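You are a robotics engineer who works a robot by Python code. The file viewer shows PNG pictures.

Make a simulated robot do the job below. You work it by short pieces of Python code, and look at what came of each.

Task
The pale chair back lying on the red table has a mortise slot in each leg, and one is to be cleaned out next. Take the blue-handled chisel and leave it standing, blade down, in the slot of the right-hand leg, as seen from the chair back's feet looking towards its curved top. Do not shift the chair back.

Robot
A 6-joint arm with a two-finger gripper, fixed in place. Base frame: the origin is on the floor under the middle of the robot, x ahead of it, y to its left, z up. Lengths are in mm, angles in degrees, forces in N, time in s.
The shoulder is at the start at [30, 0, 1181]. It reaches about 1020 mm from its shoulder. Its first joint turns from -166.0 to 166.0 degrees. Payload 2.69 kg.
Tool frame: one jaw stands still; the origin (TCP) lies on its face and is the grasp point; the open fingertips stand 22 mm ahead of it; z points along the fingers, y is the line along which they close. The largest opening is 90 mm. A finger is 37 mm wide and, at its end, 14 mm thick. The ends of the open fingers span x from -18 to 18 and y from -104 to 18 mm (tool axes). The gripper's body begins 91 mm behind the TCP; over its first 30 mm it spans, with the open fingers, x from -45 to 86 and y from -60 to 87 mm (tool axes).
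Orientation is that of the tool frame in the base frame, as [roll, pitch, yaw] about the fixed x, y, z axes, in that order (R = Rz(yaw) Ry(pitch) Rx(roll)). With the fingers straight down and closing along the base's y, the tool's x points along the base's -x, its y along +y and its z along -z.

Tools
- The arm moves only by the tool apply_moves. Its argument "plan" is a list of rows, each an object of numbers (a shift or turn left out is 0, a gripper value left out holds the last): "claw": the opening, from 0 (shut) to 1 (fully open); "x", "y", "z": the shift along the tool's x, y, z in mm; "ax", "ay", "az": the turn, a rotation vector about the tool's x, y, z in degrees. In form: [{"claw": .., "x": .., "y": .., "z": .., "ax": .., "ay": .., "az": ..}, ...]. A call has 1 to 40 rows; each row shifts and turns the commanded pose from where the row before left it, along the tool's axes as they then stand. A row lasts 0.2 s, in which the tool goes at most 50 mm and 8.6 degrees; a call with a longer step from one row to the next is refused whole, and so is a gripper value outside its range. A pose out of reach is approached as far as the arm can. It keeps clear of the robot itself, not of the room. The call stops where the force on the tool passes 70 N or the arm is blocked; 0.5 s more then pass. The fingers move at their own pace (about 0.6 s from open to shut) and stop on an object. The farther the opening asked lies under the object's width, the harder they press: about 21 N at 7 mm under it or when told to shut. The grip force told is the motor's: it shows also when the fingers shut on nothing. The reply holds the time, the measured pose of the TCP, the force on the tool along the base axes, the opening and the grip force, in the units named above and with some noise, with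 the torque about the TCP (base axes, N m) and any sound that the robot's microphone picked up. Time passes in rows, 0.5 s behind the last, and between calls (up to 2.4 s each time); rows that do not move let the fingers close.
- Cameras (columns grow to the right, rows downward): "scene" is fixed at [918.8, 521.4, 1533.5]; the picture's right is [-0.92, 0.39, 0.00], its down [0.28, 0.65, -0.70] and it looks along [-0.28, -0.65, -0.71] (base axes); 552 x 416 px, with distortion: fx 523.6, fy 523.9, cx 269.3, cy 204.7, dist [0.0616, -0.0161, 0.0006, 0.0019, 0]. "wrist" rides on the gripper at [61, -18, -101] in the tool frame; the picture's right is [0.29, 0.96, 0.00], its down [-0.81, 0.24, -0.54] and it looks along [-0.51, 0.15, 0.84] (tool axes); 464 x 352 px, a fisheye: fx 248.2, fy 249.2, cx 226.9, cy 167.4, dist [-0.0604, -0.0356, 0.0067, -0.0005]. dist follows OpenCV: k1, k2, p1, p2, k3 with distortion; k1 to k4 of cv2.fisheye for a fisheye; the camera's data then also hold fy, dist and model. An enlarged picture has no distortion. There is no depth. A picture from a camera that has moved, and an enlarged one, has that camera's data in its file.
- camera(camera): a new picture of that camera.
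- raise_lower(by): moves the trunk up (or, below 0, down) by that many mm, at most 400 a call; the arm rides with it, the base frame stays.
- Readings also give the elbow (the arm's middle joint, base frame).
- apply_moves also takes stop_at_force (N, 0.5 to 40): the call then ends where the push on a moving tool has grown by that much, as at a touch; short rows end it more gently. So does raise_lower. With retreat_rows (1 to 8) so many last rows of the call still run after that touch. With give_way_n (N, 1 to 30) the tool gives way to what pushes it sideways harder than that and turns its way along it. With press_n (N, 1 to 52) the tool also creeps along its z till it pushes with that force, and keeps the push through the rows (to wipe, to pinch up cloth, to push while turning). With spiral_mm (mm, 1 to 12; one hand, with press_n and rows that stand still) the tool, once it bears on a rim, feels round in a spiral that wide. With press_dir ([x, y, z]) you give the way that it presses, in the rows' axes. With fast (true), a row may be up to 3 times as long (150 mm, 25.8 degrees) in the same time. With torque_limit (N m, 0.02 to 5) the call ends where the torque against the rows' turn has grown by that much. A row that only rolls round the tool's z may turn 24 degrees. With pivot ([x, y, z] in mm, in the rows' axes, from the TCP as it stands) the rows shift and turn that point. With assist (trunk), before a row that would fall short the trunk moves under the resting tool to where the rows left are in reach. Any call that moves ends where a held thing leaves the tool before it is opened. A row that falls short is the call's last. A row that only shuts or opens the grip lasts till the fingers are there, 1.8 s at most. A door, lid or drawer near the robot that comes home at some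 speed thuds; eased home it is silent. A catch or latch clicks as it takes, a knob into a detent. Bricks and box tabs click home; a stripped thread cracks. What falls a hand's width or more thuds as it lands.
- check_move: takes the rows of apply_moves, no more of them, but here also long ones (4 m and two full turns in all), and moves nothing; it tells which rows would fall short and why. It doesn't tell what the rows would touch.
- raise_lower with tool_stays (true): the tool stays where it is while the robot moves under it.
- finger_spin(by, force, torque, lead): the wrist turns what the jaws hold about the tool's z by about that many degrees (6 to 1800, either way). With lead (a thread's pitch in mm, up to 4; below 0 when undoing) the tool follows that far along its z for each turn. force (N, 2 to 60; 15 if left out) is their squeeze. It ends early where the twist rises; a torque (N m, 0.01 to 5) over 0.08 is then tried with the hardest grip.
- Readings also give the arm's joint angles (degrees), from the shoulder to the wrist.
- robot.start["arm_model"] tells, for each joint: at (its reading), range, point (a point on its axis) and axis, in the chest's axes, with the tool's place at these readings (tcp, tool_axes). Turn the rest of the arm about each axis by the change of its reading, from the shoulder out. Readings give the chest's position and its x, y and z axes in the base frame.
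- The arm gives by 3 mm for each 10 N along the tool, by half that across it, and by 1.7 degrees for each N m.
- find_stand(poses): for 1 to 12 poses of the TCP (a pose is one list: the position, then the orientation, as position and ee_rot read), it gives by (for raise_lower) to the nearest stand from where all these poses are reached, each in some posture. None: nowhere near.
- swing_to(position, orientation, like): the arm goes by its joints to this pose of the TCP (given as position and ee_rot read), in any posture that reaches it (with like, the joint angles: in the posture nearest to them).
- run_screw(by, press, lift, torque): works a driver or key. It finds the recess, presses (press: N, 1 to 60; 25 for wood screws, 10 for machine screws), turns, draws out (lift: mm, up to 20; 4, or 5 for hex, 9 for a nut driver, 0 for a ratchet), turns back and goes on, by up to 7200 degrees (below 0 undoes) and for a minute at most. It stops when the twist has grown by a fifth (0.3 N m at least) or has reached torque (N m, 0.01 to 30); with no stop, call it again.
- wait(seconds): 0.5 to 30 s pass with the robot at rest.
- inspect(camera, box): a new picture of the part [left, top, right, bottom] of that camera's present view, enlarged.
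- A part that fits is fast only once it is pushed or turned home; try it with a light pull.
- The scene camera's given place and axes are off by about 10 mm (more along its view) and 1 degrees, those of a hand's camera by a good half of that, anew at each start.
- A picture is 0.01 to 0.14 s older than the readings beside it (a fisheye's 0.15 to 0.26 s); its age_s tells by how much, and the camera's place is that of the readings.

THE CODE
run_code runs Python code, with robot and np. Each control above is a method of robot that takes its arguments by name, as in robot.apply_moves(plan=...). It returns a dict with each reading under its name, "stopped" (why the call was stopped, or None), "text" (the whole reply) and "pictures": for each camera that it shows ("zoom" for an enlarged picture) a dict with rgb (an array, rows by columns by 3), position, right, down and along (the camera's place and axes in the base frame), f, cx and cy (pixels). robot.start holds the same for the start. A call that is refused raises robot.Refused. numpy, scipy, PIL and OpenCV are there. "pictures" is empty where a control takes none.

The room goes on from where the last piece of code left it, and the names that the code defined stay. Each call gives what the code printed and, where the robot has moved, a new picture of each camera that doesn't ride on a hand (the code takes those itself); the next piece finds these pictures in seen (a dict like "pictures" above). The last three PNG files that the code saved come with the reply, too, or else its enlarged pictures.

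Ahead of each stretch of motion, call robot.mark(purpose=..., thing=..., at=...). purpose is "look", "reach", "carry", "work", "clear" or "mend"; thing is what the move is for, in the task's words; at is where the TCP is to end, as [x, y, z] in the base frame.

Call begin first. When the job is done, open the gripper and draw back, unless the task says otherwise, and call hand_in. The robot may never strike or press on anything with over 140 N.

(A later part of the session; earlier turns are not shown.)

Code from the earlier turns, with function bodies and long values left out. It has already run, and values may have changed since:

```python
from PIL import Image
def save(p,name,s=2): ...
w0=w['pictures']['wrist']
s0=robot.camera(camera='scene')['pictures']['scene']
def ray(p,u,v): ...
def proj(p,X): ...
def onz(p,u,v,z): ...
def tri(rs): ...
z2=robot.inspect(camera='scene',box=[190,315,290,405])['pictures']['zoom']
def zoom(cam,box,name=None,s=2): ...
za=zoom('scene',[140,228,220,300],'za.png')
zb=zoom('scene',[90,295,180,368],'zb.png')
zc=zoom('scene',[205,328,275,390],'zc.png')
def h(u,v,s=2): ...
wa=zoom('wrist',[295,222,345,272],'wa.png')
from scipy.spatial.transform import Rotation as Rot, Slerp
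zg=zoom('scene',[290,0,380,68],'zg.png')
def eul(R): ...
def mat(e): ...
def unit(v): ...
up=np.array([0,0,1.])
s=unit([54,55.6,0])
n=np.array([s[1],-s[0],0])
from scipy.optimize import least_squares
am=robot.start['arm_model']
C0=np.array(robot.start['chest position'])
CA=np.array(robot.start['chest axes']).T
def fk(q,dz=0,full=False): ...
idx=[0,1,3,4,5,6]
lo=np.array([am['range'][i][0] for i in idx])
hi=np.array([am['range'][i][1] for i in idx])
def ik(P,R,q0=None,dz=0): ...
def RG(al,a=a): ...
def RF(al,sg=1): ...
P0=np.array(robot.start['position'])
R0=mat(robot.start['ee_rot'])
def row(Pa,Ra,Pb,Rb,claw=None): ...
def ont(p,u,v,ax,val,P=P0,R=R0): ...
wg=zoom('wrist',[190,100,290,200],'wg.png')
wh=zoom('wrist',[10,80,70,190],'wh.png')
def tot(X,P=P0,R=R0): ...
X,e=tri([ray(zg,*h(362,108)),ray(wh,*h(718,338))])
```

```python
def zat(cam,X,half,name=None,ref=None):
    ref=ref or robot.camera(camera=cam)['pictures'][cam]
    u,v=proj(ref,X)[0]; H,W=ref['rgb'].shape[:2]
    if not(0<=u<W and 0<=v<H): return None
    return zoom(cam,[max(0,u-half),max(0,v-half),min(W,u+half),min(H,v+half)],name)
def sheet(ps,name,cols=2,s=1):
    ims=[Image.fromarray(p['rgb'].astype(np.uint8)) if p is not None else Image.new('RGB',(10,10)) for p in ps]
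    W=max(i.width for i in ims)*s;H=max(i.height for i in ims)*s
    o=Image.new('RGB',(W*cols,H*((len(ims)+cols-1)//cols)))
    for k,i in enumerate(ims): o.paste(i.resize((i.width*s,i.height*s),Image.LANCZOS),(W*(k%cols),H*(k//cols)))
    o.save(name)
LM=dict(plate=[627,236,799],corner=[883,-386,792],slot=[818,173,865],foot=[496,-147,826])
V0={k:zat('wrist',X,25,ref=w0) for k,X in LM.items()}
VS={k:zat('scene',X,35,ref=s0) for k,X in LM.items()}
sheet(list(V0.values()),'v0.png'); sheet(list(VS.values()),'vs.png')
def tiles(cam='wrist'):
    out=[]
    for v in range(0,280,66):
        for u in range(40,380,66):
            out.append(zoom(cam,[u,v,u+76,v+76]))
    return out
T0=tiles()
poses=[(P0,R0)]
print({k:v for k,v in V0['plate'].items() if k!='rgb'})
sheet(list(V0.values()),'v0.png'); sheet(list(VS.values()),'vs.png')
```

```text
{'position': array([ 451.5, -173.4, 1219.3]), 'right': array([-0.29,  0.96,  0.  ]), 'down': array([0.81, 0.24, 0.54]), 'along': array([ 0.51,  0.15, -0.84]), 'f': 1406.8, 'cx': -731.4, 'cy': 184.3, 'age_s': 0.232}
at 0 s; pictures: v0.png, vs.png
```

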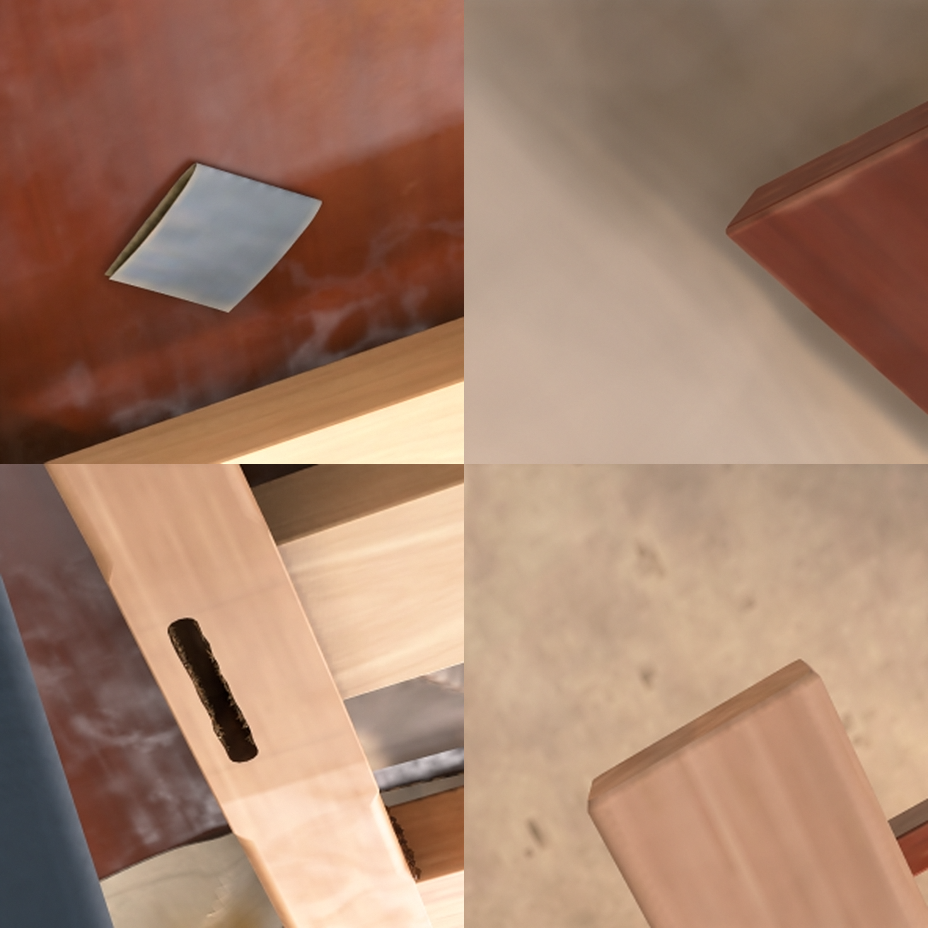

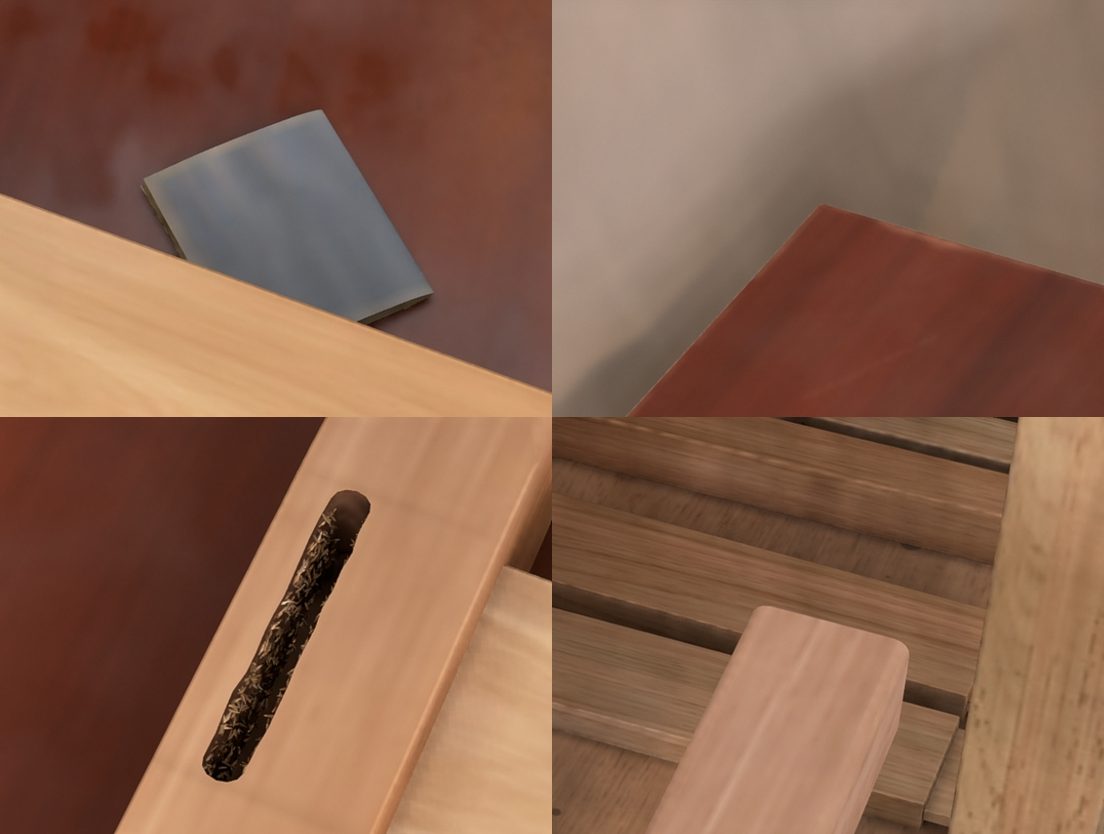

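```python
from scipy.interpolate import CubicSpline, PchipInterpolator
cmd=[P0.copy(),R0.copy()]
def path(Pb,Rb,claw=None,claw0=None,via=None,step=32,astep=6,nmin=2,ease=True):
    Pa,Ra=cmd; Pb=np.array(Pb,float)
    ctrl=[Pa]+[np.array(v,float) for v in (via or [])]+[Pb]
    def bez(t):
        c=list(ctrl)
        while len(c)>1: c=[(1-t)*c[i]+t*c[i+1] for i in range(len(c)-1)]
        return c[0]
    sl=Slerp([0,1],Rot.from_matrix([Ra,Rb]))
    for N in range(nmin,41):
        t=np.linspace(0,1,N+1)
        if ease: t=0.35*t+0.65*(1-np.cos(np.pi*t))/2
        t=np.clip(t,0,1)
        ps=[(bez(x),sl(x).as_matrix()) for x in t]
        rows=[row(*ps[i],*ps[i+1]) for i in range(N)]
        if max(np.linalg.norm([r['x'],r['y'],r['z']]) for r in rows)<=step and max(np.linalg.norm([r['ax'],r['ay'],r['az']]) for r in rows)<=astep: break
    if claw is not None: rows[0]['claw']=float(claw)
    return rows
def go(Pb,Rb,kw={},**k):
    rows=path(Pb,Rb,**k)
    r=robot.apply_moves(plan=rows,**kw); print(len(rows),r['text'])
    if r['stopped']: cmd[:]=[np.array(r['position']),mat(r['ee_rot'])]
    else: cmd[:]=[np.array(Pb,float),Rb.copy()]
    return r
Rg=RG(15); Pg=np.array([817,-62,822.]); Ppre=Pg-85*Rg[:,2]
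robot.mark(purpose='reach',thing='blue-handled chisel',at=Pg.tolist())
r=go(Ppre,Rg,claw=0.6,via=[[740,-115,1030]],step=42)
P1,R1=np.array(r['position']),mat(r['ee_rot']); poses.append((P1,R1))
print(Ppre,eul(Rg))
```

```text
13 time_s: 3.8
position: [801.1, -77.9, 905.7]
ee_rot: [180.0, 15.4, -135.6]
force: [-0.6, 0.8, -0.5]
ft_torque: [-0.01, 0.0, 0.0]
width: 54.0
gripper_force: 0.0
joint angles: [9.5, 67.5, 0.0, 53.6, 16.0, 50.6, -63.3]
elbow: [415.9, -65.3, 1299.2]
joints allow a turn about the tool's z of: [230.0, -110.0]
trunk travel left (down, up): [-249.0, 291.0]
chest position: [5.0, -0.8, 1180.3]
chest axes: [[1.0, 0.0, -0.0042], [0.0, 1.0, 0.0006], [0.0042, -0.0006, 1.0]]
[801.31 -77.42 904.1 ] [-180.     15.   -135.51]
at 4 s; pictures: scene
```

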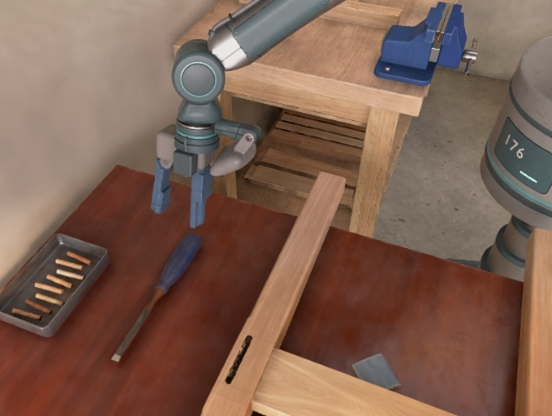

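```python
rr=robot.camera(camera='wrist'); print(rr.keys())
w1=rr['pictures']['wrist']; 
T1=tiles()
V1={k:zat('wrist',X,25,ref=w1) for k,X in LM.items()}
save(w1,'w1.png'); sheet(list(V1.values()),'v1.png')
zg1=zat('scene',P1+R1@[0,-25,0],45,'zg1.png')
print(w1['position'],P1+R1@[61,-18,-101])
```

```text
dict_keys(['stopped', 'text', 'taken', 'pictures'])
[ 752.6 -149.9  987.2] [ 752.51 -150.67  986.87]
at 4 s; pictures: w1.png, v1.png, zg1.png
```

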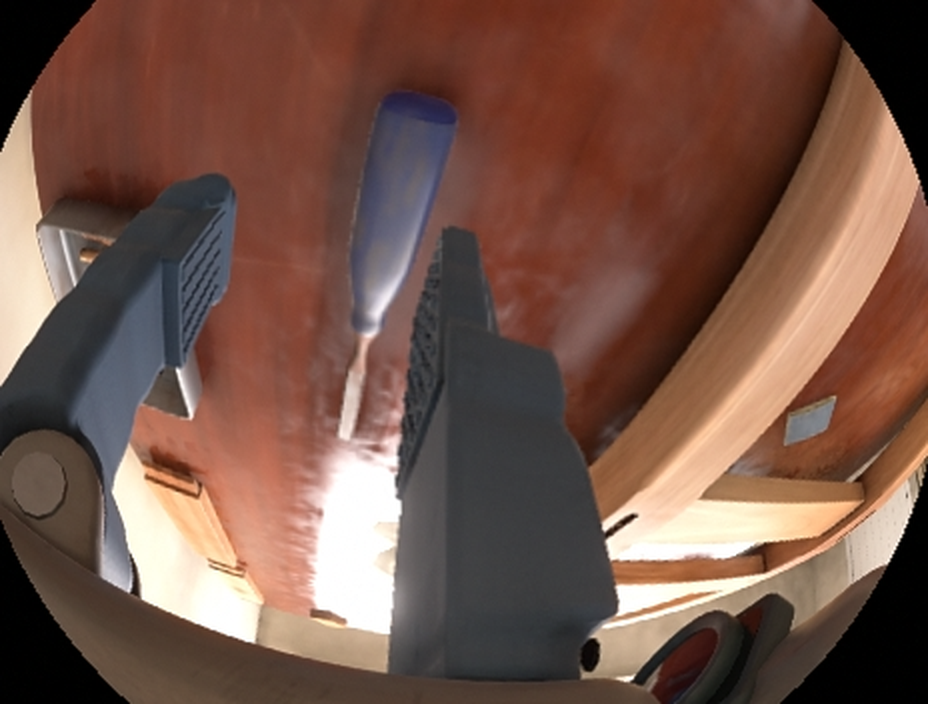

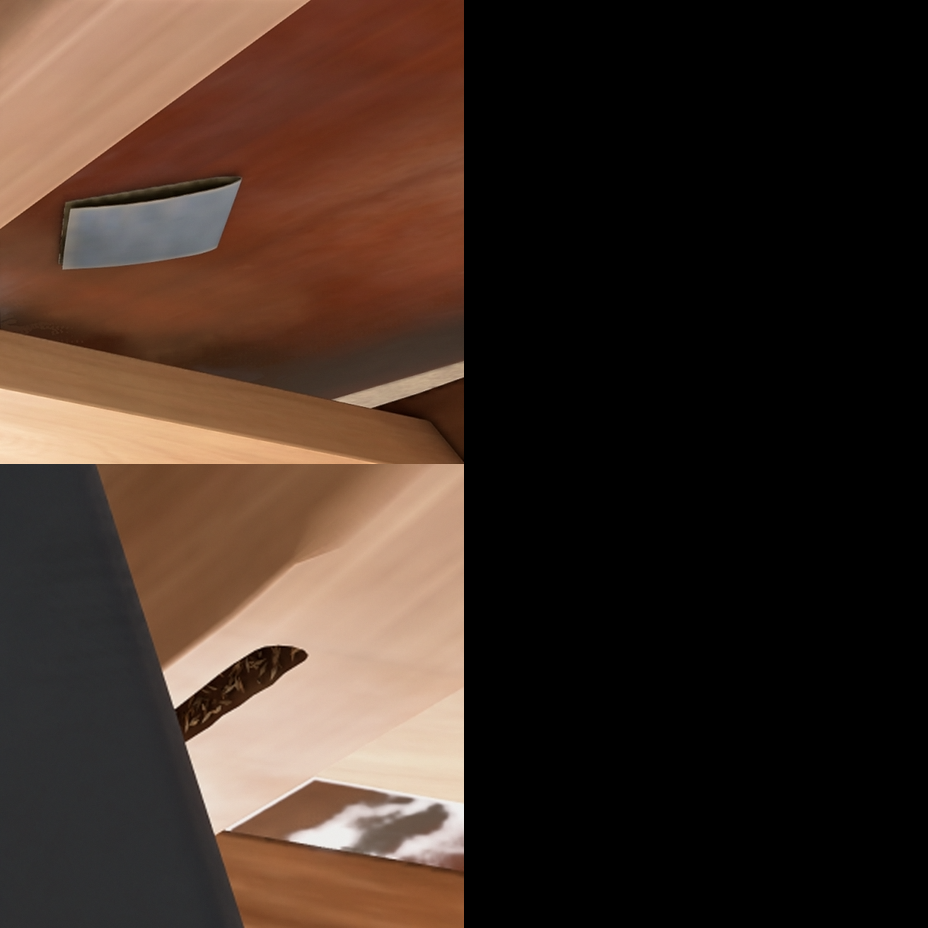

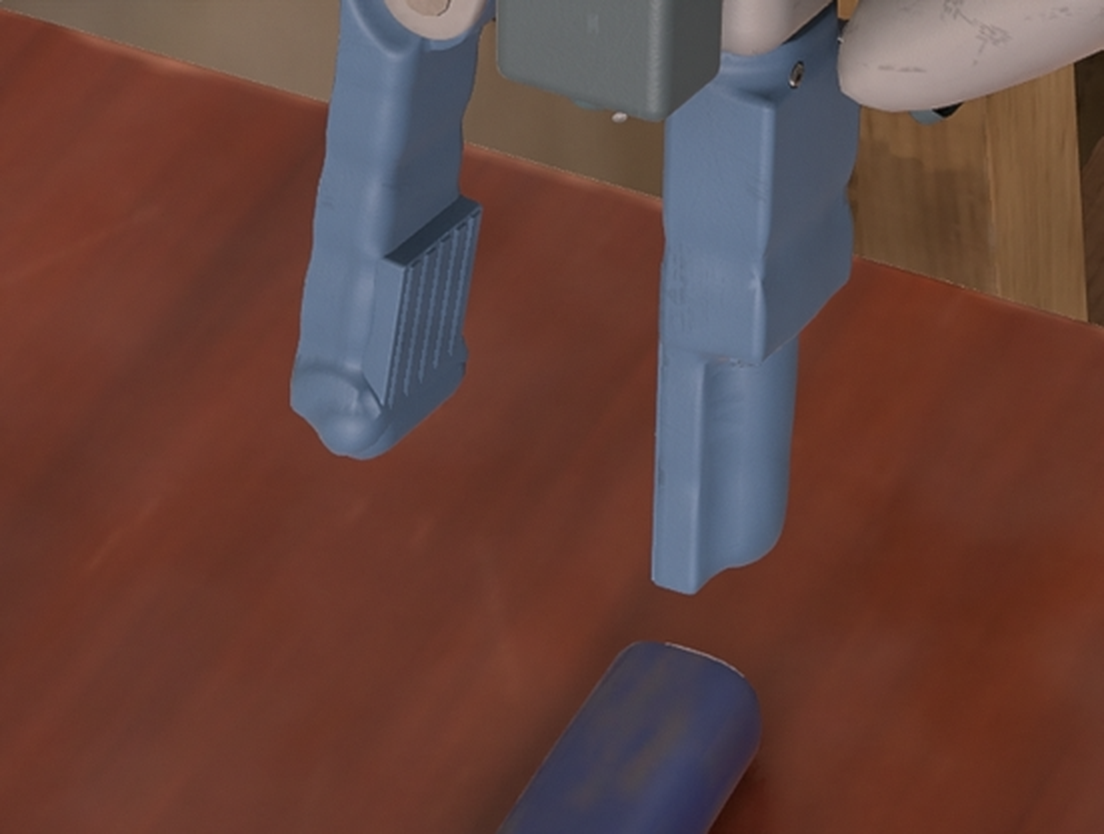

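```python
c1=zoom('wrist',[150,35,250,175],'c1.png')
c2=zoom('wrist',[145,155,215,225],'c2.png')
c3=zoom('wrist',[50,80,140,190],'c3.png')
```

```text
at 4 s; pictures: c1.png, c2.png, c3.png
```

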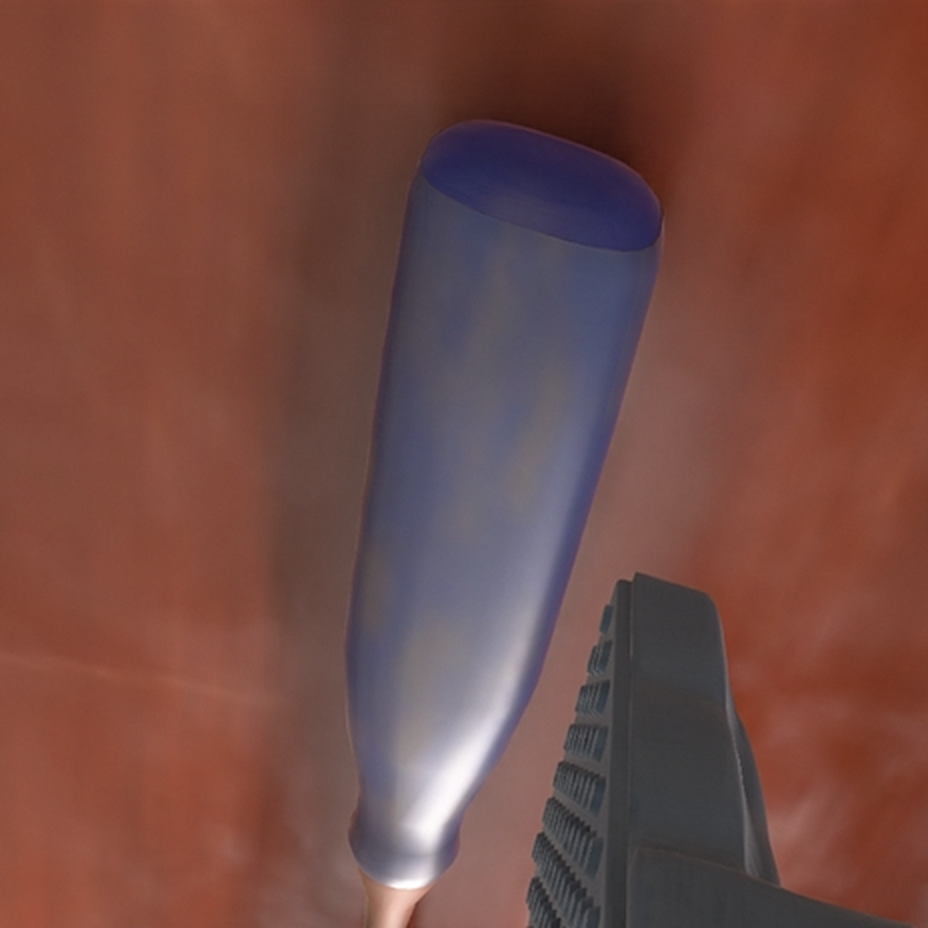

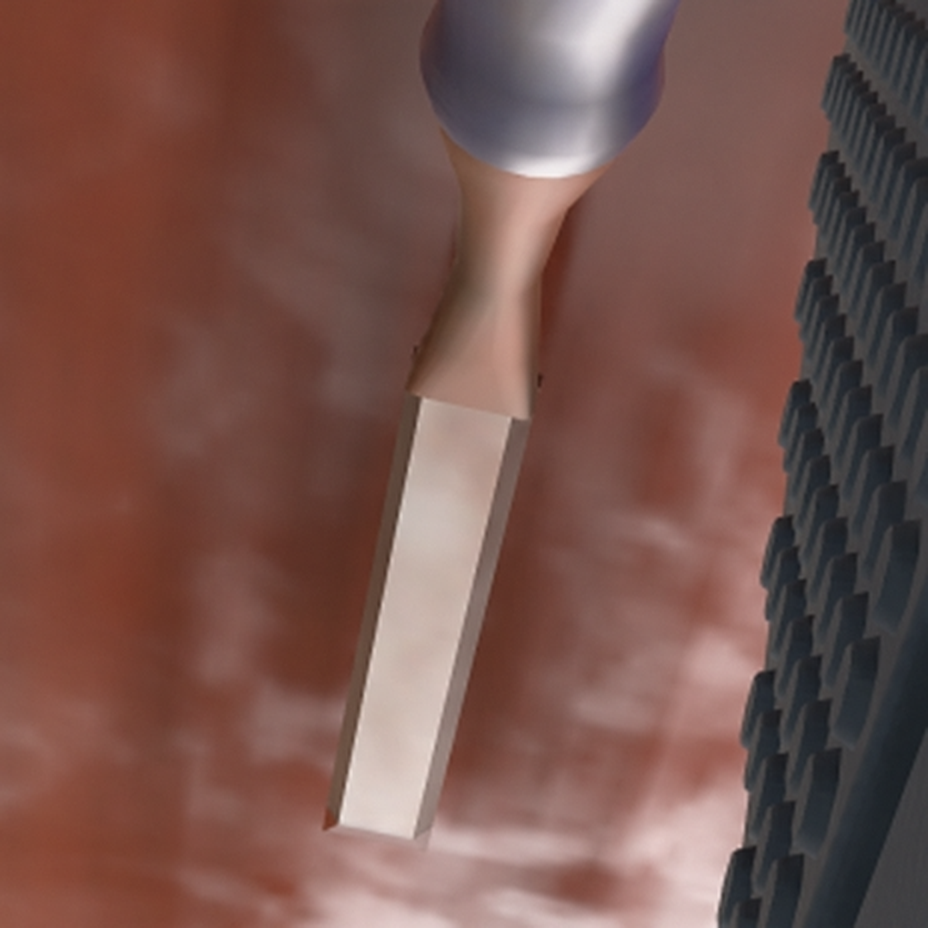

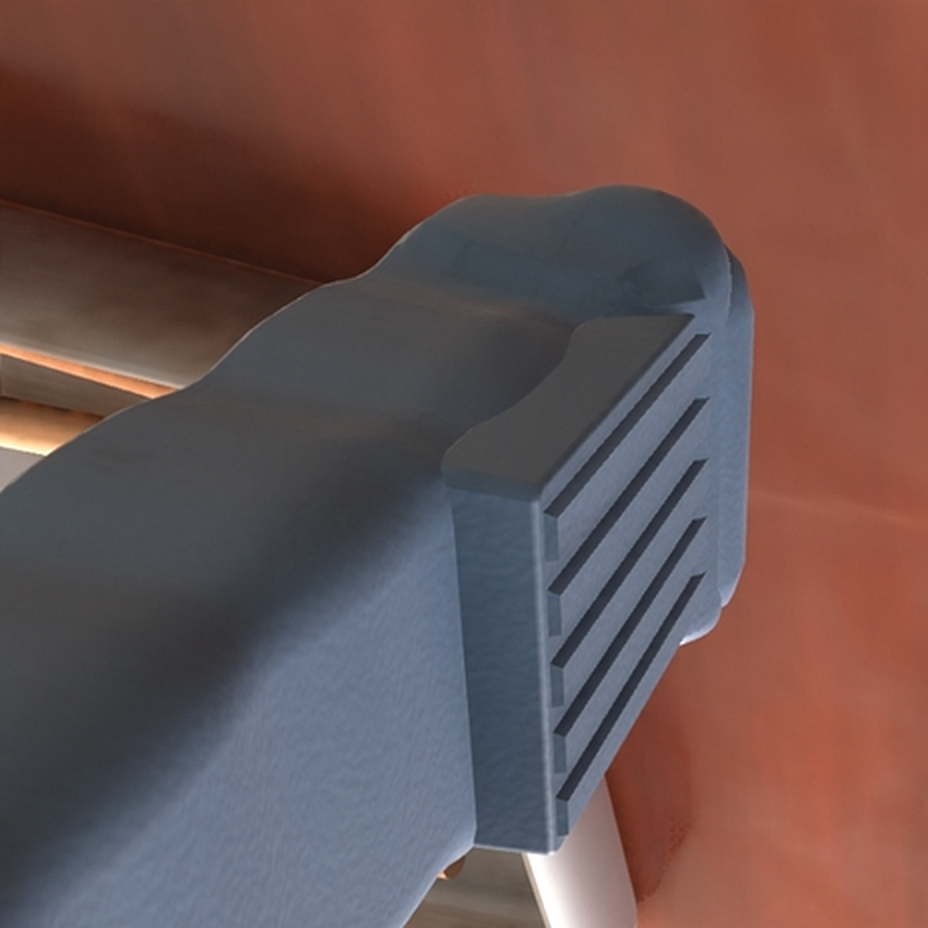

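```python
OBS=[] # (name, pic, u, v, cam, pose index, sigma px)
def ob(name,p,uv,cam,k,s=2,sig=1.):
    u,v=h(*uv,s); OBS.append((name,p,u,v,cam,k,sig))
for nm,uv in dict(A=(144,179),B=(321,110),C=(433,292)).items(): ob(nm,VS['plate'],uv,'s',0,1,1.5)
for nm,uv in dict(A=(229,312),B=(110,279),C=(197,164),D=(322,201)).items(): ob(nm,V0['plate'],uv,'w',0,1,1.5)
for nm,uv in dict(A=(63,268),B=(70,209),C=(241,179),D=(217,247)).items(): ob(nm,V1['plate'],uv,'w',1,1,1.5)
ob('corner',VS['corner'],(269,205),'s',0,1,2);ob('corner',V0['corner'],(263,232),'w',0,1,2)
ob('sl0',zc,(675,135),'s',0,2,3);ob('sl1',zc,(393,718),'s',0,2,3);ob('sl0',wa,(364,312),'w',0,2,2);ob('sl1',wa,(483,560),'w',0,2,2)
ob('ch',wa,(218,218),'w',0,2,2);ob('ch',V1['slot'],(296,101),'w',1,1,3);ob('ch',z2,(313,13),'s',0,1,3)
for nm,x,y in [('sh0',(660,160),(421,398)),('sh1',(712,177),(512,418)),('bv0',(326,668),(339,824)),('bv1',(378,688),(414,838))]:
    ob(nm,zb,x,'s',0); ob(nm,c2,y,'w',1)
# tool points: name starts with t, sign suffix mirrors x
ob('tpad-',zg1,(406,264),'s',1,2,1.5);ob('tpad+',zg1,(481,207),'s',1,2,1.5);ob('tpad+',c3,(538,497),'w',1,2,2);ob('tpad-',c3,(553,851),'w',1,2,2)
ob('tpf-',zg1,(384,404),'s',1,2,2);ob('tpf+',c3,(694,315),'w',1,2,2)
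ob('tout-',zg,(495,658),'s',0,2,2);ob('tout+',zg,(705,612),'s',0,2,2);ob('tout-',zg1,(693,594),'s',1,2,2);ob('tout+',wg,(435,175),'w',0,2,4)
ob('tin-',zg,(467,635),'s',0,2,3);ob('tin-',zg1,(657,584),'s',1,2,2);ob('tin+',wg,(320,140),'w',0,2,2)
ob('tst-',zg,(570,322),'s',0,2,4);ob('tst+',zg,(803,276),'s',0,2,3);ob('tst-',zg1,(760,360),'s',1,2,3);ob('tst+',zg1,(850,277),'s',1,2,3);ob('tst+',wg,(780,705),'w',0,2,6)
def camR(p):
    M=np.stack([p['right'],p['down'],p['along']],1); U,_,Vt=np.linalg.svd(M); return U@Vt
CAL=dict(s=np.zeros(6),w=np.zeros(6))
def fix(p,cam,e=None):
    e=CAL[cam] if e is None else e
    R=camR(p); q=dict(p); q['position']=np.array(p['position'])+R@e[:3]
    R2=R@Rot.from_rotvec(e[3:],degrees=True).as_matrix(); q['right'],q['down'],q['along']=R2.T
    return q
PT={}
def ba(extra=None,verbose=True):
    names=sorted({o[0].rstrip('+-') for o in OBS}); K=len(poses)
    x0=[CAL['s'],CAL['w'],np.zeros(6*K)]
    for nm in names:
        if nm in PT: x0.append(PT[nm]); continue
        rs=[]
        for o in OBS:
            if o[0].rstrip('+-')!=nm: continue
            oo,d=ray(fix(o[1],o[4]),o[2],o[3])
            if nm[0]=='t':
                P,R=poses[o[5]]; oo=R.T@(oo-P); d=R.T@d
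                if o[0][-1]=='-': oo=oo*[-1,1,1]; d=d*[-1,1,1]
            rs.append((oo,d))
        x0.append(tri(rs)[0])
    x0=np.concatenate(x0); Rs=[camR(o[1]) for o in OBS]
    def f(x):
        E=dict(s=x[:6],w=x[6:12]); pe=x[12:12+6*K].reshape(K,6); X=dict(zip(names,x[12+6*K:].reshape(-1,3)))
        ER={k:Rot.from_rotvec(v[3:],degrees=True).as_matrix() for k,v in E.items()}; PR=Rot.from_rotvec(pe[:,3:],degrees=True).as_matrix()
        res=[]
        for (nm,p,u,v,cam,k,sig),R in zip(OBS,Rs):
            Y=X[nm.rstrip('+-')]; P,Rt=poses[k]
            if nm[-1]=='-': Y=Y*[-1,1,1]
            if nm[0]=='t': Y=P+pe[k,:3]+PR[k]@Rt@Y
            c=p['position']+R@E[cam][:3]; Rc=R@ER[cam]
            if cam=='w': c=P+pe[k,:3]+PR[k]@(c-P); Rc=PR[k]@Rc
            y=Rc.T@(Y-c); res+=[(p['f']*y[0]/y[2]+p['cx']-u)/sig,(p['f']*y[1]/y[2]+p['cy']-v)/sig]
        res+=list(E['s']/[7,7,12,.7,.7,.7])+list(E['w']/[4,4,7,.4,.4,.4])+list((pe/[.4,.4,.4,.08,.08,.08]).ravel())
        res+=[(X['tout'][2]-22)/1.,(X['tin'][1]-2.8)/1.]
        if extra: res+=list(extra(X))
        return np.array(res)
    r=least_squares(f,x0); x=r.x; sd=np.sqrt(np.diag(np.linalg.inv(r.jac.T@r.jac)))
    CAL['s'],CAL['w']=x[:6],x[6:12]; PT.update(zip(names,x[12+6*K:].reshape(-1,3)))
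    if verbose:
        print('cost',2*r.cost,len(r.fun)-len(x)); print(CAL,sd[:12]); print(x[12:12+6*K].reshape(K,6))
        for nm,sdd in zip(names,sd[12+6*K:].reshape(-1,3)): print(nm,PT[nm],sdd)
        print([(o[0],o[4],o[5],np.round(r.fun[2*i:2*i+2],1).tolist()) for i,o in enumerate(OBS) if np.abs(r.fun[2*i:2*i+2]).max()>1.8])
    return x[12:12+6*K].reshape(K,6)
pe=ba()
```

```text
cost 11424.61924076699 43
{'s': array([13.47, 27.79,  0.29,  1.63, -1.23,  0.67]), 'w': array([  9.75,   7.2 , -15.07,   0.45,  -0.37,   0.18])} [3.75 3.41 2.07 0.22 0.25 0.1  0.97 0.8  1.24 0.16 0.13 0.2 ]
[[ 0.14 -0.09  0.08  0.11  0.12  0.  ]
 [-0.12  0.02 -0.02 -0.03 -0.15 -0.04]]
A [663.13 236.56 831.35] [1.04 1.03 1.56]
B [637.42 222.76 813.28] [1.   1.06 1.58]
C [600.9  257.13 782.11] [1.07 1.16 1.71]
D [602.03 275.63 808.5 ] [1.11 1.41 1.82]
bv0 [981.4   70.22 821.19] [1.26 0.99 1.45]
bv1 [975.4   76.21 821.18] [1.25 0.99 1.44]
ch [783.   127.4  876.17] [0.98 1.08 1.37]
corner [ 891.4  -388.67  802.23] [1.92 2.14 2.43]
sh0 [922.42  10.85 821.27] [1.12 0.89 1.37]
sh1 [916.11  16.95 821.41] [1.1  0.89 1.36]
sl0 [798.34 159.47 874.17] [1.11 1.05 1.58]
sl1 [847.09 208.74 876.11] [1.23 1.11 1.66]
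tin [18.89  2.2  19.1 ] [0.5  0.91 1.25]
tout [16.34  8.91 21.96] [0.36 1.02 0.97]
tpad [ 14.16 -55.32 -31.1 ] [0.23 1.09 1.18]
tpf [ 16.47 -58.72  -1.74] [0.83 1.27 1.75]
tst [ 16.64  23.68 -32.15] [0.48 1.01 1.13]
[('A', 's', 0, [34.1, 3.5]), ('B', 's', 0, [-46.0, 17.7]), ('C', 's', 0, [3.8, -18.5]), ('A', 'w', 0, [-45.8, 22.0]), ('B', 'w', 0, [22.1, -17.9]), ('C', 'w', 0, [26.7, -10.1]), ('A', 'w', 1, [1.2, 9.3]), ('B', 'w', 1, [35.6, 1.1]), ('C', 'w', 1, [-36.5, -7.0]), ('corner', 's', 0, [4.8, 5.8]), ('corner', 'w', 0, [-5.4, 4.9]), ('sl0', 's', 0, [2.2, 0.7]), ('sl0', 'w', 0, [-1.9, 1.5]), ('ch', 'w', 0, [2.2, 2.4]), ('ch', 'w', 1, [-3.4, -2.2]), ('ch', 's', 0, [6.0, -3.2]), ('sh1', 's', 0, [2.9, 1.0]), ('sh1', 'w', 1, [-2.1, 0.4]), ('bv0', 's', 0, [-3.6, -1.6]), ('bv0', 'w', 1, [3.4, -0.8]), ('bv1', 's', 0, [-2.0, -0.8]), ('bv1', 'w', 1, [1.8, -0.4]), ('tpad-', 's', 1, [-3.7, -2.1]), ('tpad+', 's', 1, [-0.2, -4.3]), ('tpad-', 'w', 1, [1.5, -2.3]), ('tpf-', 's', 1, [-2.4, -0.5]), ('tout+', 's', 0, [2.2, -2.0]), ('tout-', 's', 1, [2.8, 5.2]), ('tout+', 'w', 0, [-3.6, 2.0]), ('tin-', 's', 0, [-1.8, -2.9]), ('tin-', 's', 1, [1.7, 3.4]), ('tst+', 's', 0, [0.4, -3.1]), ('tst-', 's', 1, [3.9, 2.1]), ('tst+', 's', 1, [4.0, 2.5]), ('tst+', 'w', 0, [-3.2, -1.1])]
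at 4 s; pictures: none, as the robot has not moved
```

```python
for o in OBS[:11]: print(o[0],o[4],o[5],onz(o[1],o[2],o[3],800))
```

```text
A s 0 [653.39 215.28 800.  ]
B s 0 [602.55 216.33 800.  ]
C s 0 [603.28 269.09 800.  ]
A w 0 [657.29 264.38 800.  ]
B w 0 [656.79 212.52 800.  ]
C w 0 [604.95 212.19 800.  ]
D w 0 [605.47 264.53 800.  ]
A w 1 [664.25 269.01 800.  ]
B w 1 [663.32 218.32 800.  ]
C w 1 [612.53 217.09 800.  ]
D w 1 [613.26 269.82 800.  ]
at 4 s; pictures: none, as the robot has not moved
```

```python
for i,nm in enumerate('BCD'): OBS[i]=(nm,)+OBS[i][1:]
PT.clear(); CAL.update(s=np.zeros(6),w=np.zeros(6))
pe=ba()
```

```text
cost 24.643970842022267 43
{'s': array([-1.38,  0.48, -6.39, -0.29,  0.06, -0.05]), 'w': array([ 8.42,  4.58, -0.08, -0.04,  0.08, -0.01])} [3.85 3.57 2.03 0.23 0.25 0.1  0.96 0.78 1.18 0.16 0.13 0.2 ]
[[ 0.12  0.1   0.17  0.07 -0.01  0.06]
 [-0.12 -0.1  -0.17 -0.05 -0.04 -0.05]]
A [658.14 275.45 803.14] [1.12 1.49 1.79]
B [657.51 223.34 803.56] [1.   1.05 1.59]
C [606.21 223.95 802.47] [1.   1.08 1.62]
D [606.82 276.65 802.42] [1.1  1.14 1.71]
bv0 [979.41  73.58 816.41] [1.26 0.99 1.47]
bv1 [973.48  79.38 816.4 ] [1.24 0.99 1.46]
ch [784.68 127.69 871.01] [0.98 1.08 1.37]
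corner [ 888.19 -373.52  799.26] [1.87 2.03 2.45]
sh0 [920.38  14.52 817.27] [1.11 0.89 1.38]
sh1 [914.2   20.38 817.41] [1.09 0.89 1.37]
sl0 [796.21 159.49 872.31] [1.12 1.03 1.58]
sl1 [845.39 208.93 874.01] [1.24 1.09 1.66]
tin [15.93  2.93 22.04] [0.49 0.91 1.26]
tout [15.71 10.18 21.88] [0.36 1.   0.97]
tpad [ 12.94 -49.2  -26.71] [0.21 1.06 1.17]
tpf [ 13.19 -53.77   3.72] [0.86 1.26 1.83]
tst [ 16.99  22.07 -30.94] [0.47 1.   1.13]
[]
at 4 s; pictures: none, as the robot has not moved
```

```python
c1f=fix(c1,'w'); zaf=fix(za,'s'); c3f=fix(c3,'w'); zg1f=fix(zg1,'s'); whf=fix(wh,'w')
sh=(PT['sh0']+PT['sh1'])/2; bv=(PT['bv0']+PT['bv1'])/2
a=unit((bv-sh)*[1,1,0]); b=np.cross(up,a); print(a,np.degrees(np.arctan2(a[1],a[0])))
def cf(X): return np.array([(X-sh)@a,(X-sh)@b,X[2]])
for uv in [(422,165),(662,225),(405,215),(652,285),(375,430),(600,480),(346,660),(535,690),(349,835),(459,850)]:
    print(uv,cf(onz(c1f,*h(*uv),814)))
bt=cf(onz(c1f,*h(542,190),814))[0]
for uv in [(530,232),(555,135),(422,165),(662,225)]:
    o,d=ray(c1f,*h(*uv)); t=(bt-(o-sh)@a)/(d@a); print('butt',cf(o+t*d))
zbf=fix(zb,'s')
for zz in (812,813,814): print('tip',zz,cf(onz(zbf,*h(284,727),zz)),cf(onz(zbf,*h(362,759),zz)))
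for uv in [(384,404),(388,425),(378,450),(355,459),(330,450),(315,428),(292,405),(345,425)]:
    print(uv,ont(zg1f,*h(*uv),0,-14,P1,R1))
for uv in [(694,315),(730,280),(720,235),(680,198),(625,185),(570,196),(480,196)]:
    print(uv,ont(c3f,*h(*uv),0,14,P1,R1))
print('edge',ont(c3f,*h(752,330),0,10,P1,R1),ont(c3f,*h(745,560),0,-10,P1,R1))
A0,B0=ont(whf,*h(718,338),0,13),ont(whf,*h(668,495),0,13); print(A0,B0)
```

```text
[ 0.71  0.71 -0.  ] 44.94167801893639
(422, 165) [-161.39  -14.76  814.  ]
(662, 225) [-163.31   14.98  814.  ]
(405, 215) [-154.9   -15.89  814.  ]
(652, 285) [-155.79   15.83  814.  ]
(375, 430) [-124.44  -15.7   814.  ]
(600, 480) [-126.77   16.34  814.  ]
(346, 660) [-82.16 -14.94 814.  ]
(535, 690) [-86.24  15.64 814.  ]
(349, 835) [-41.53  -9.72 814.  ]
(459, 850) [-44.68  10.3  814.  ]
butt [-162.91    0.02  826.28]
butt [-162.91   -0.73  796.16]
butt [-162.91  -14.3   817.68]
butt [-162.91   15.03  813.01]
tip 812 [ 91.19  -6.52 812.  ] [ 91.24   5.48 812.  ]
tip 813 [ 91.56  -6.02 813.  ] [ 91.61   5.96 813.  ]
tip 814 [ 91.93  -5.53 814.  ] [ 91.99   6.45 814.  ]
(384, 404) [-14.   -53.34   3.02]
(388, 425) [-14.   -52.53   7.25]
(378, 450) [-14.   -54.65  13.33]
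(355, 459) [-14.   -59.5   16.88]
(330, 450) [-14.   -64.76  16.67]
(315, 428) [-14.   -67.87  12.93]
(292, 405) [-14.   -72.67   9.54]
(345, 425) [-14.   -61.53  10.2 ]
(694, 315) [ 14.   -52.94   1.82]
(730, 280) [ 14.   -53.9   10.26]
(720, 235) [ 14.   -58.36  19.2 ]
(680, 198) [ 14.   -64.11  25.14]
(625, 185) [ 14.   -68.25  24.45]
(570, 196) [ 14.   -69.62  18.32]
(480, 196) [ 14.   -73.53  12.94]
edge [ 10.   -52.56  11.39] [-10.   -51.81   9.87]
[ 13.   -88.73  -5.12] [ 13.   -73.1  -30.74]
at 4 s; pictures: none, as the robot has not moved
```

```python
def W(aa,bb,z): return np.array([*(sh+aa*a+bb*b)[:2],z])
cmd[:]=[P1.copy(),R1.copy()]
Rg=RG(12,a); Pg=W(-110,18.2,825.5)
print(Pg,ik(Pg,Rg))
rows=path(Pg,Rg,via=[W(-116,24,862)],step=18)
print(robot.check_move(plan=rows)['text'])
robot.mark(purpose='reach',thing='blue-handled chisel',at=Pg.tolist())
r=go(Pg,Rg,via=[W(-116,24,862)],step=18)
P2,R2=np.array(r['position']),mat(r['ee_rot']); poses.append((P2,R2)); print(cf(P2))
w2=robot.camera(camera='wrist')['pictures']['wrist']; save(w2,'w2.png')
zg2=zat('scene',P2+R2@[0,-25,0],45,'zg2.png')
```

```text
[826.58 -47.37 825.5 ] (array([  6.17,  85.49,   0.  ,  28.21,  10.87,  59.14, -56.1 ]), 0.0)
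every row is in reach
7 time_s: 6.3
position: [825.9, -47.0, 825.3]
ee_rot: [180.0, 11.6, -135.0]
force: [0.6, 0.5, -0.7]
ft_torque: [0.0, 0.0, 0.01]
width: 54.0
gripper_force: 0.1
joint angles: [6.1, 83.1, 0.0, 32.7, 10.8, 57.0, -56.4]
elbow: [435.2, -44.4, 1189.0]
joints allow a turn about the tool's z of: [220.0, -110.0]
trunk travel left (down, up): [-249.0, 291.0]
chest position: [5.4, -0.6, 1180.3]
chest axes: [[1.0, 0.0, -0.0046], [0.0, 1.0, 0.0004], [0.0046, -0.0004, 1.0]]
[-110.22   18.94  825.3 ]
at 6 s; pictures: scene, w2.png, zg2.png
```

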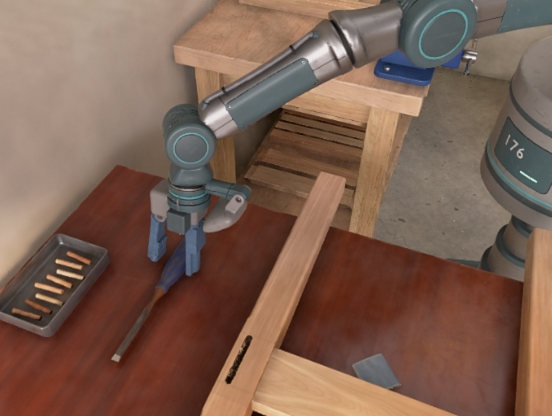

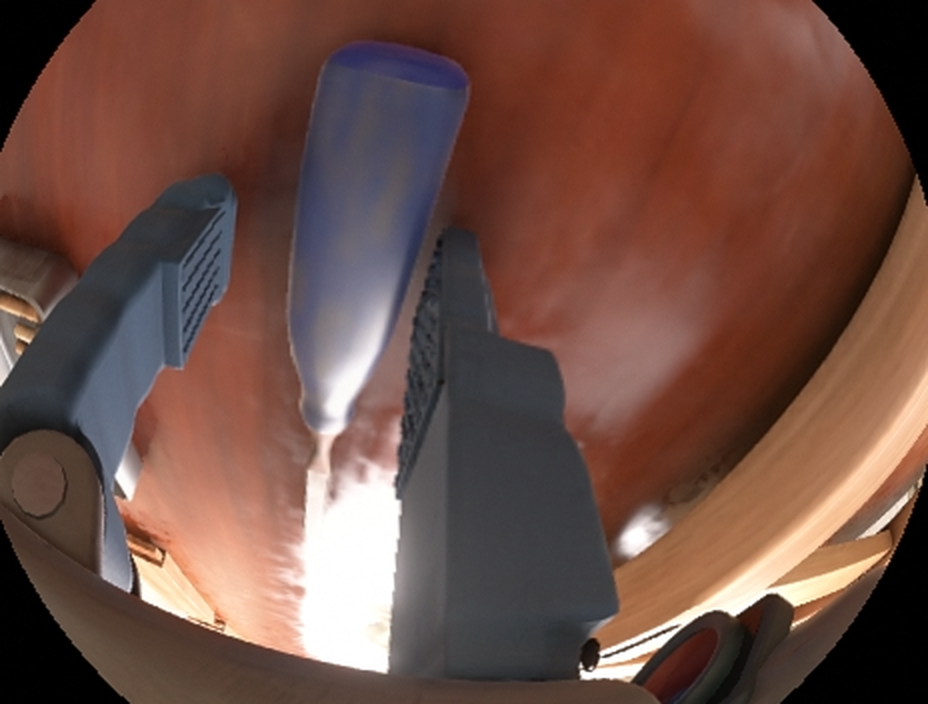

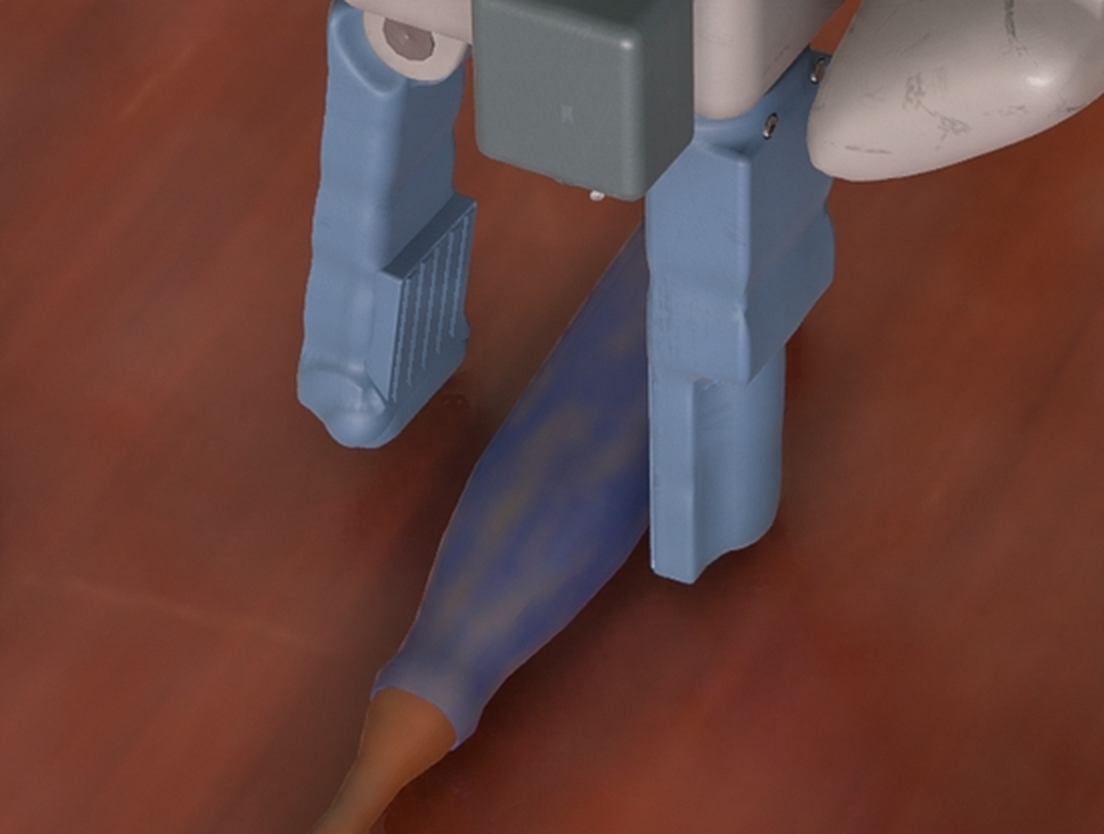

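```python
c4=zoom('wrist',[125,215,195,300],'c4.png')
r=robot.apply_moves(plan=[dict(y=-1.0,z=0.4,claw=0.48),dict(y=-0.8,z=0.3,claw=0.38),dict(claw=0.28),dict(claw=0.0),dict(claw=0.0)]); print(r['text'])
P3,R3=np.array(r['position']),mat(r['ee_rot'])
cmd[0]=cmd[0]+cmd[1]@[0,-1.8,0.7]
w3=robot.camera(camera='wrist')['pictures']['wrist']; save(w3,'w3.png')
zg3=zoom('scene',[90,220,230,375],'zg3.png')
```

```text
time_s: 8.0
position: [827.5, -48.8, 826.2]
ee_rot: [179.9, 11.6, -135.1]
force: [-0.4, 1.5, 2.8]
mean force: [-0.24, 0.0, 1.47]
ft_torque: [0.05, 0.03, 0.0]
width: 29.8
gripper_force: 20.2
joint angles: [6.2, 84.0, 0.0, 30.9, 10.7, 58.1, -56.3]
elbow: [436.0, -45.7, 1185.9]
joints allow a turn about the tool's z of: [220.0, -110.0]
trunk travel left (down, up): [-249.0, 291.0]
chest position: [5.1, -0.5, 1180.3]
chest axes: [[1.0, 0.0, -0.0043], [0.0, 1.0, 0.0003], [0.0043, -0.0003, 1.0]]
at 8 s; pictures: scene, c4.png, w3.png, zg3.png
```

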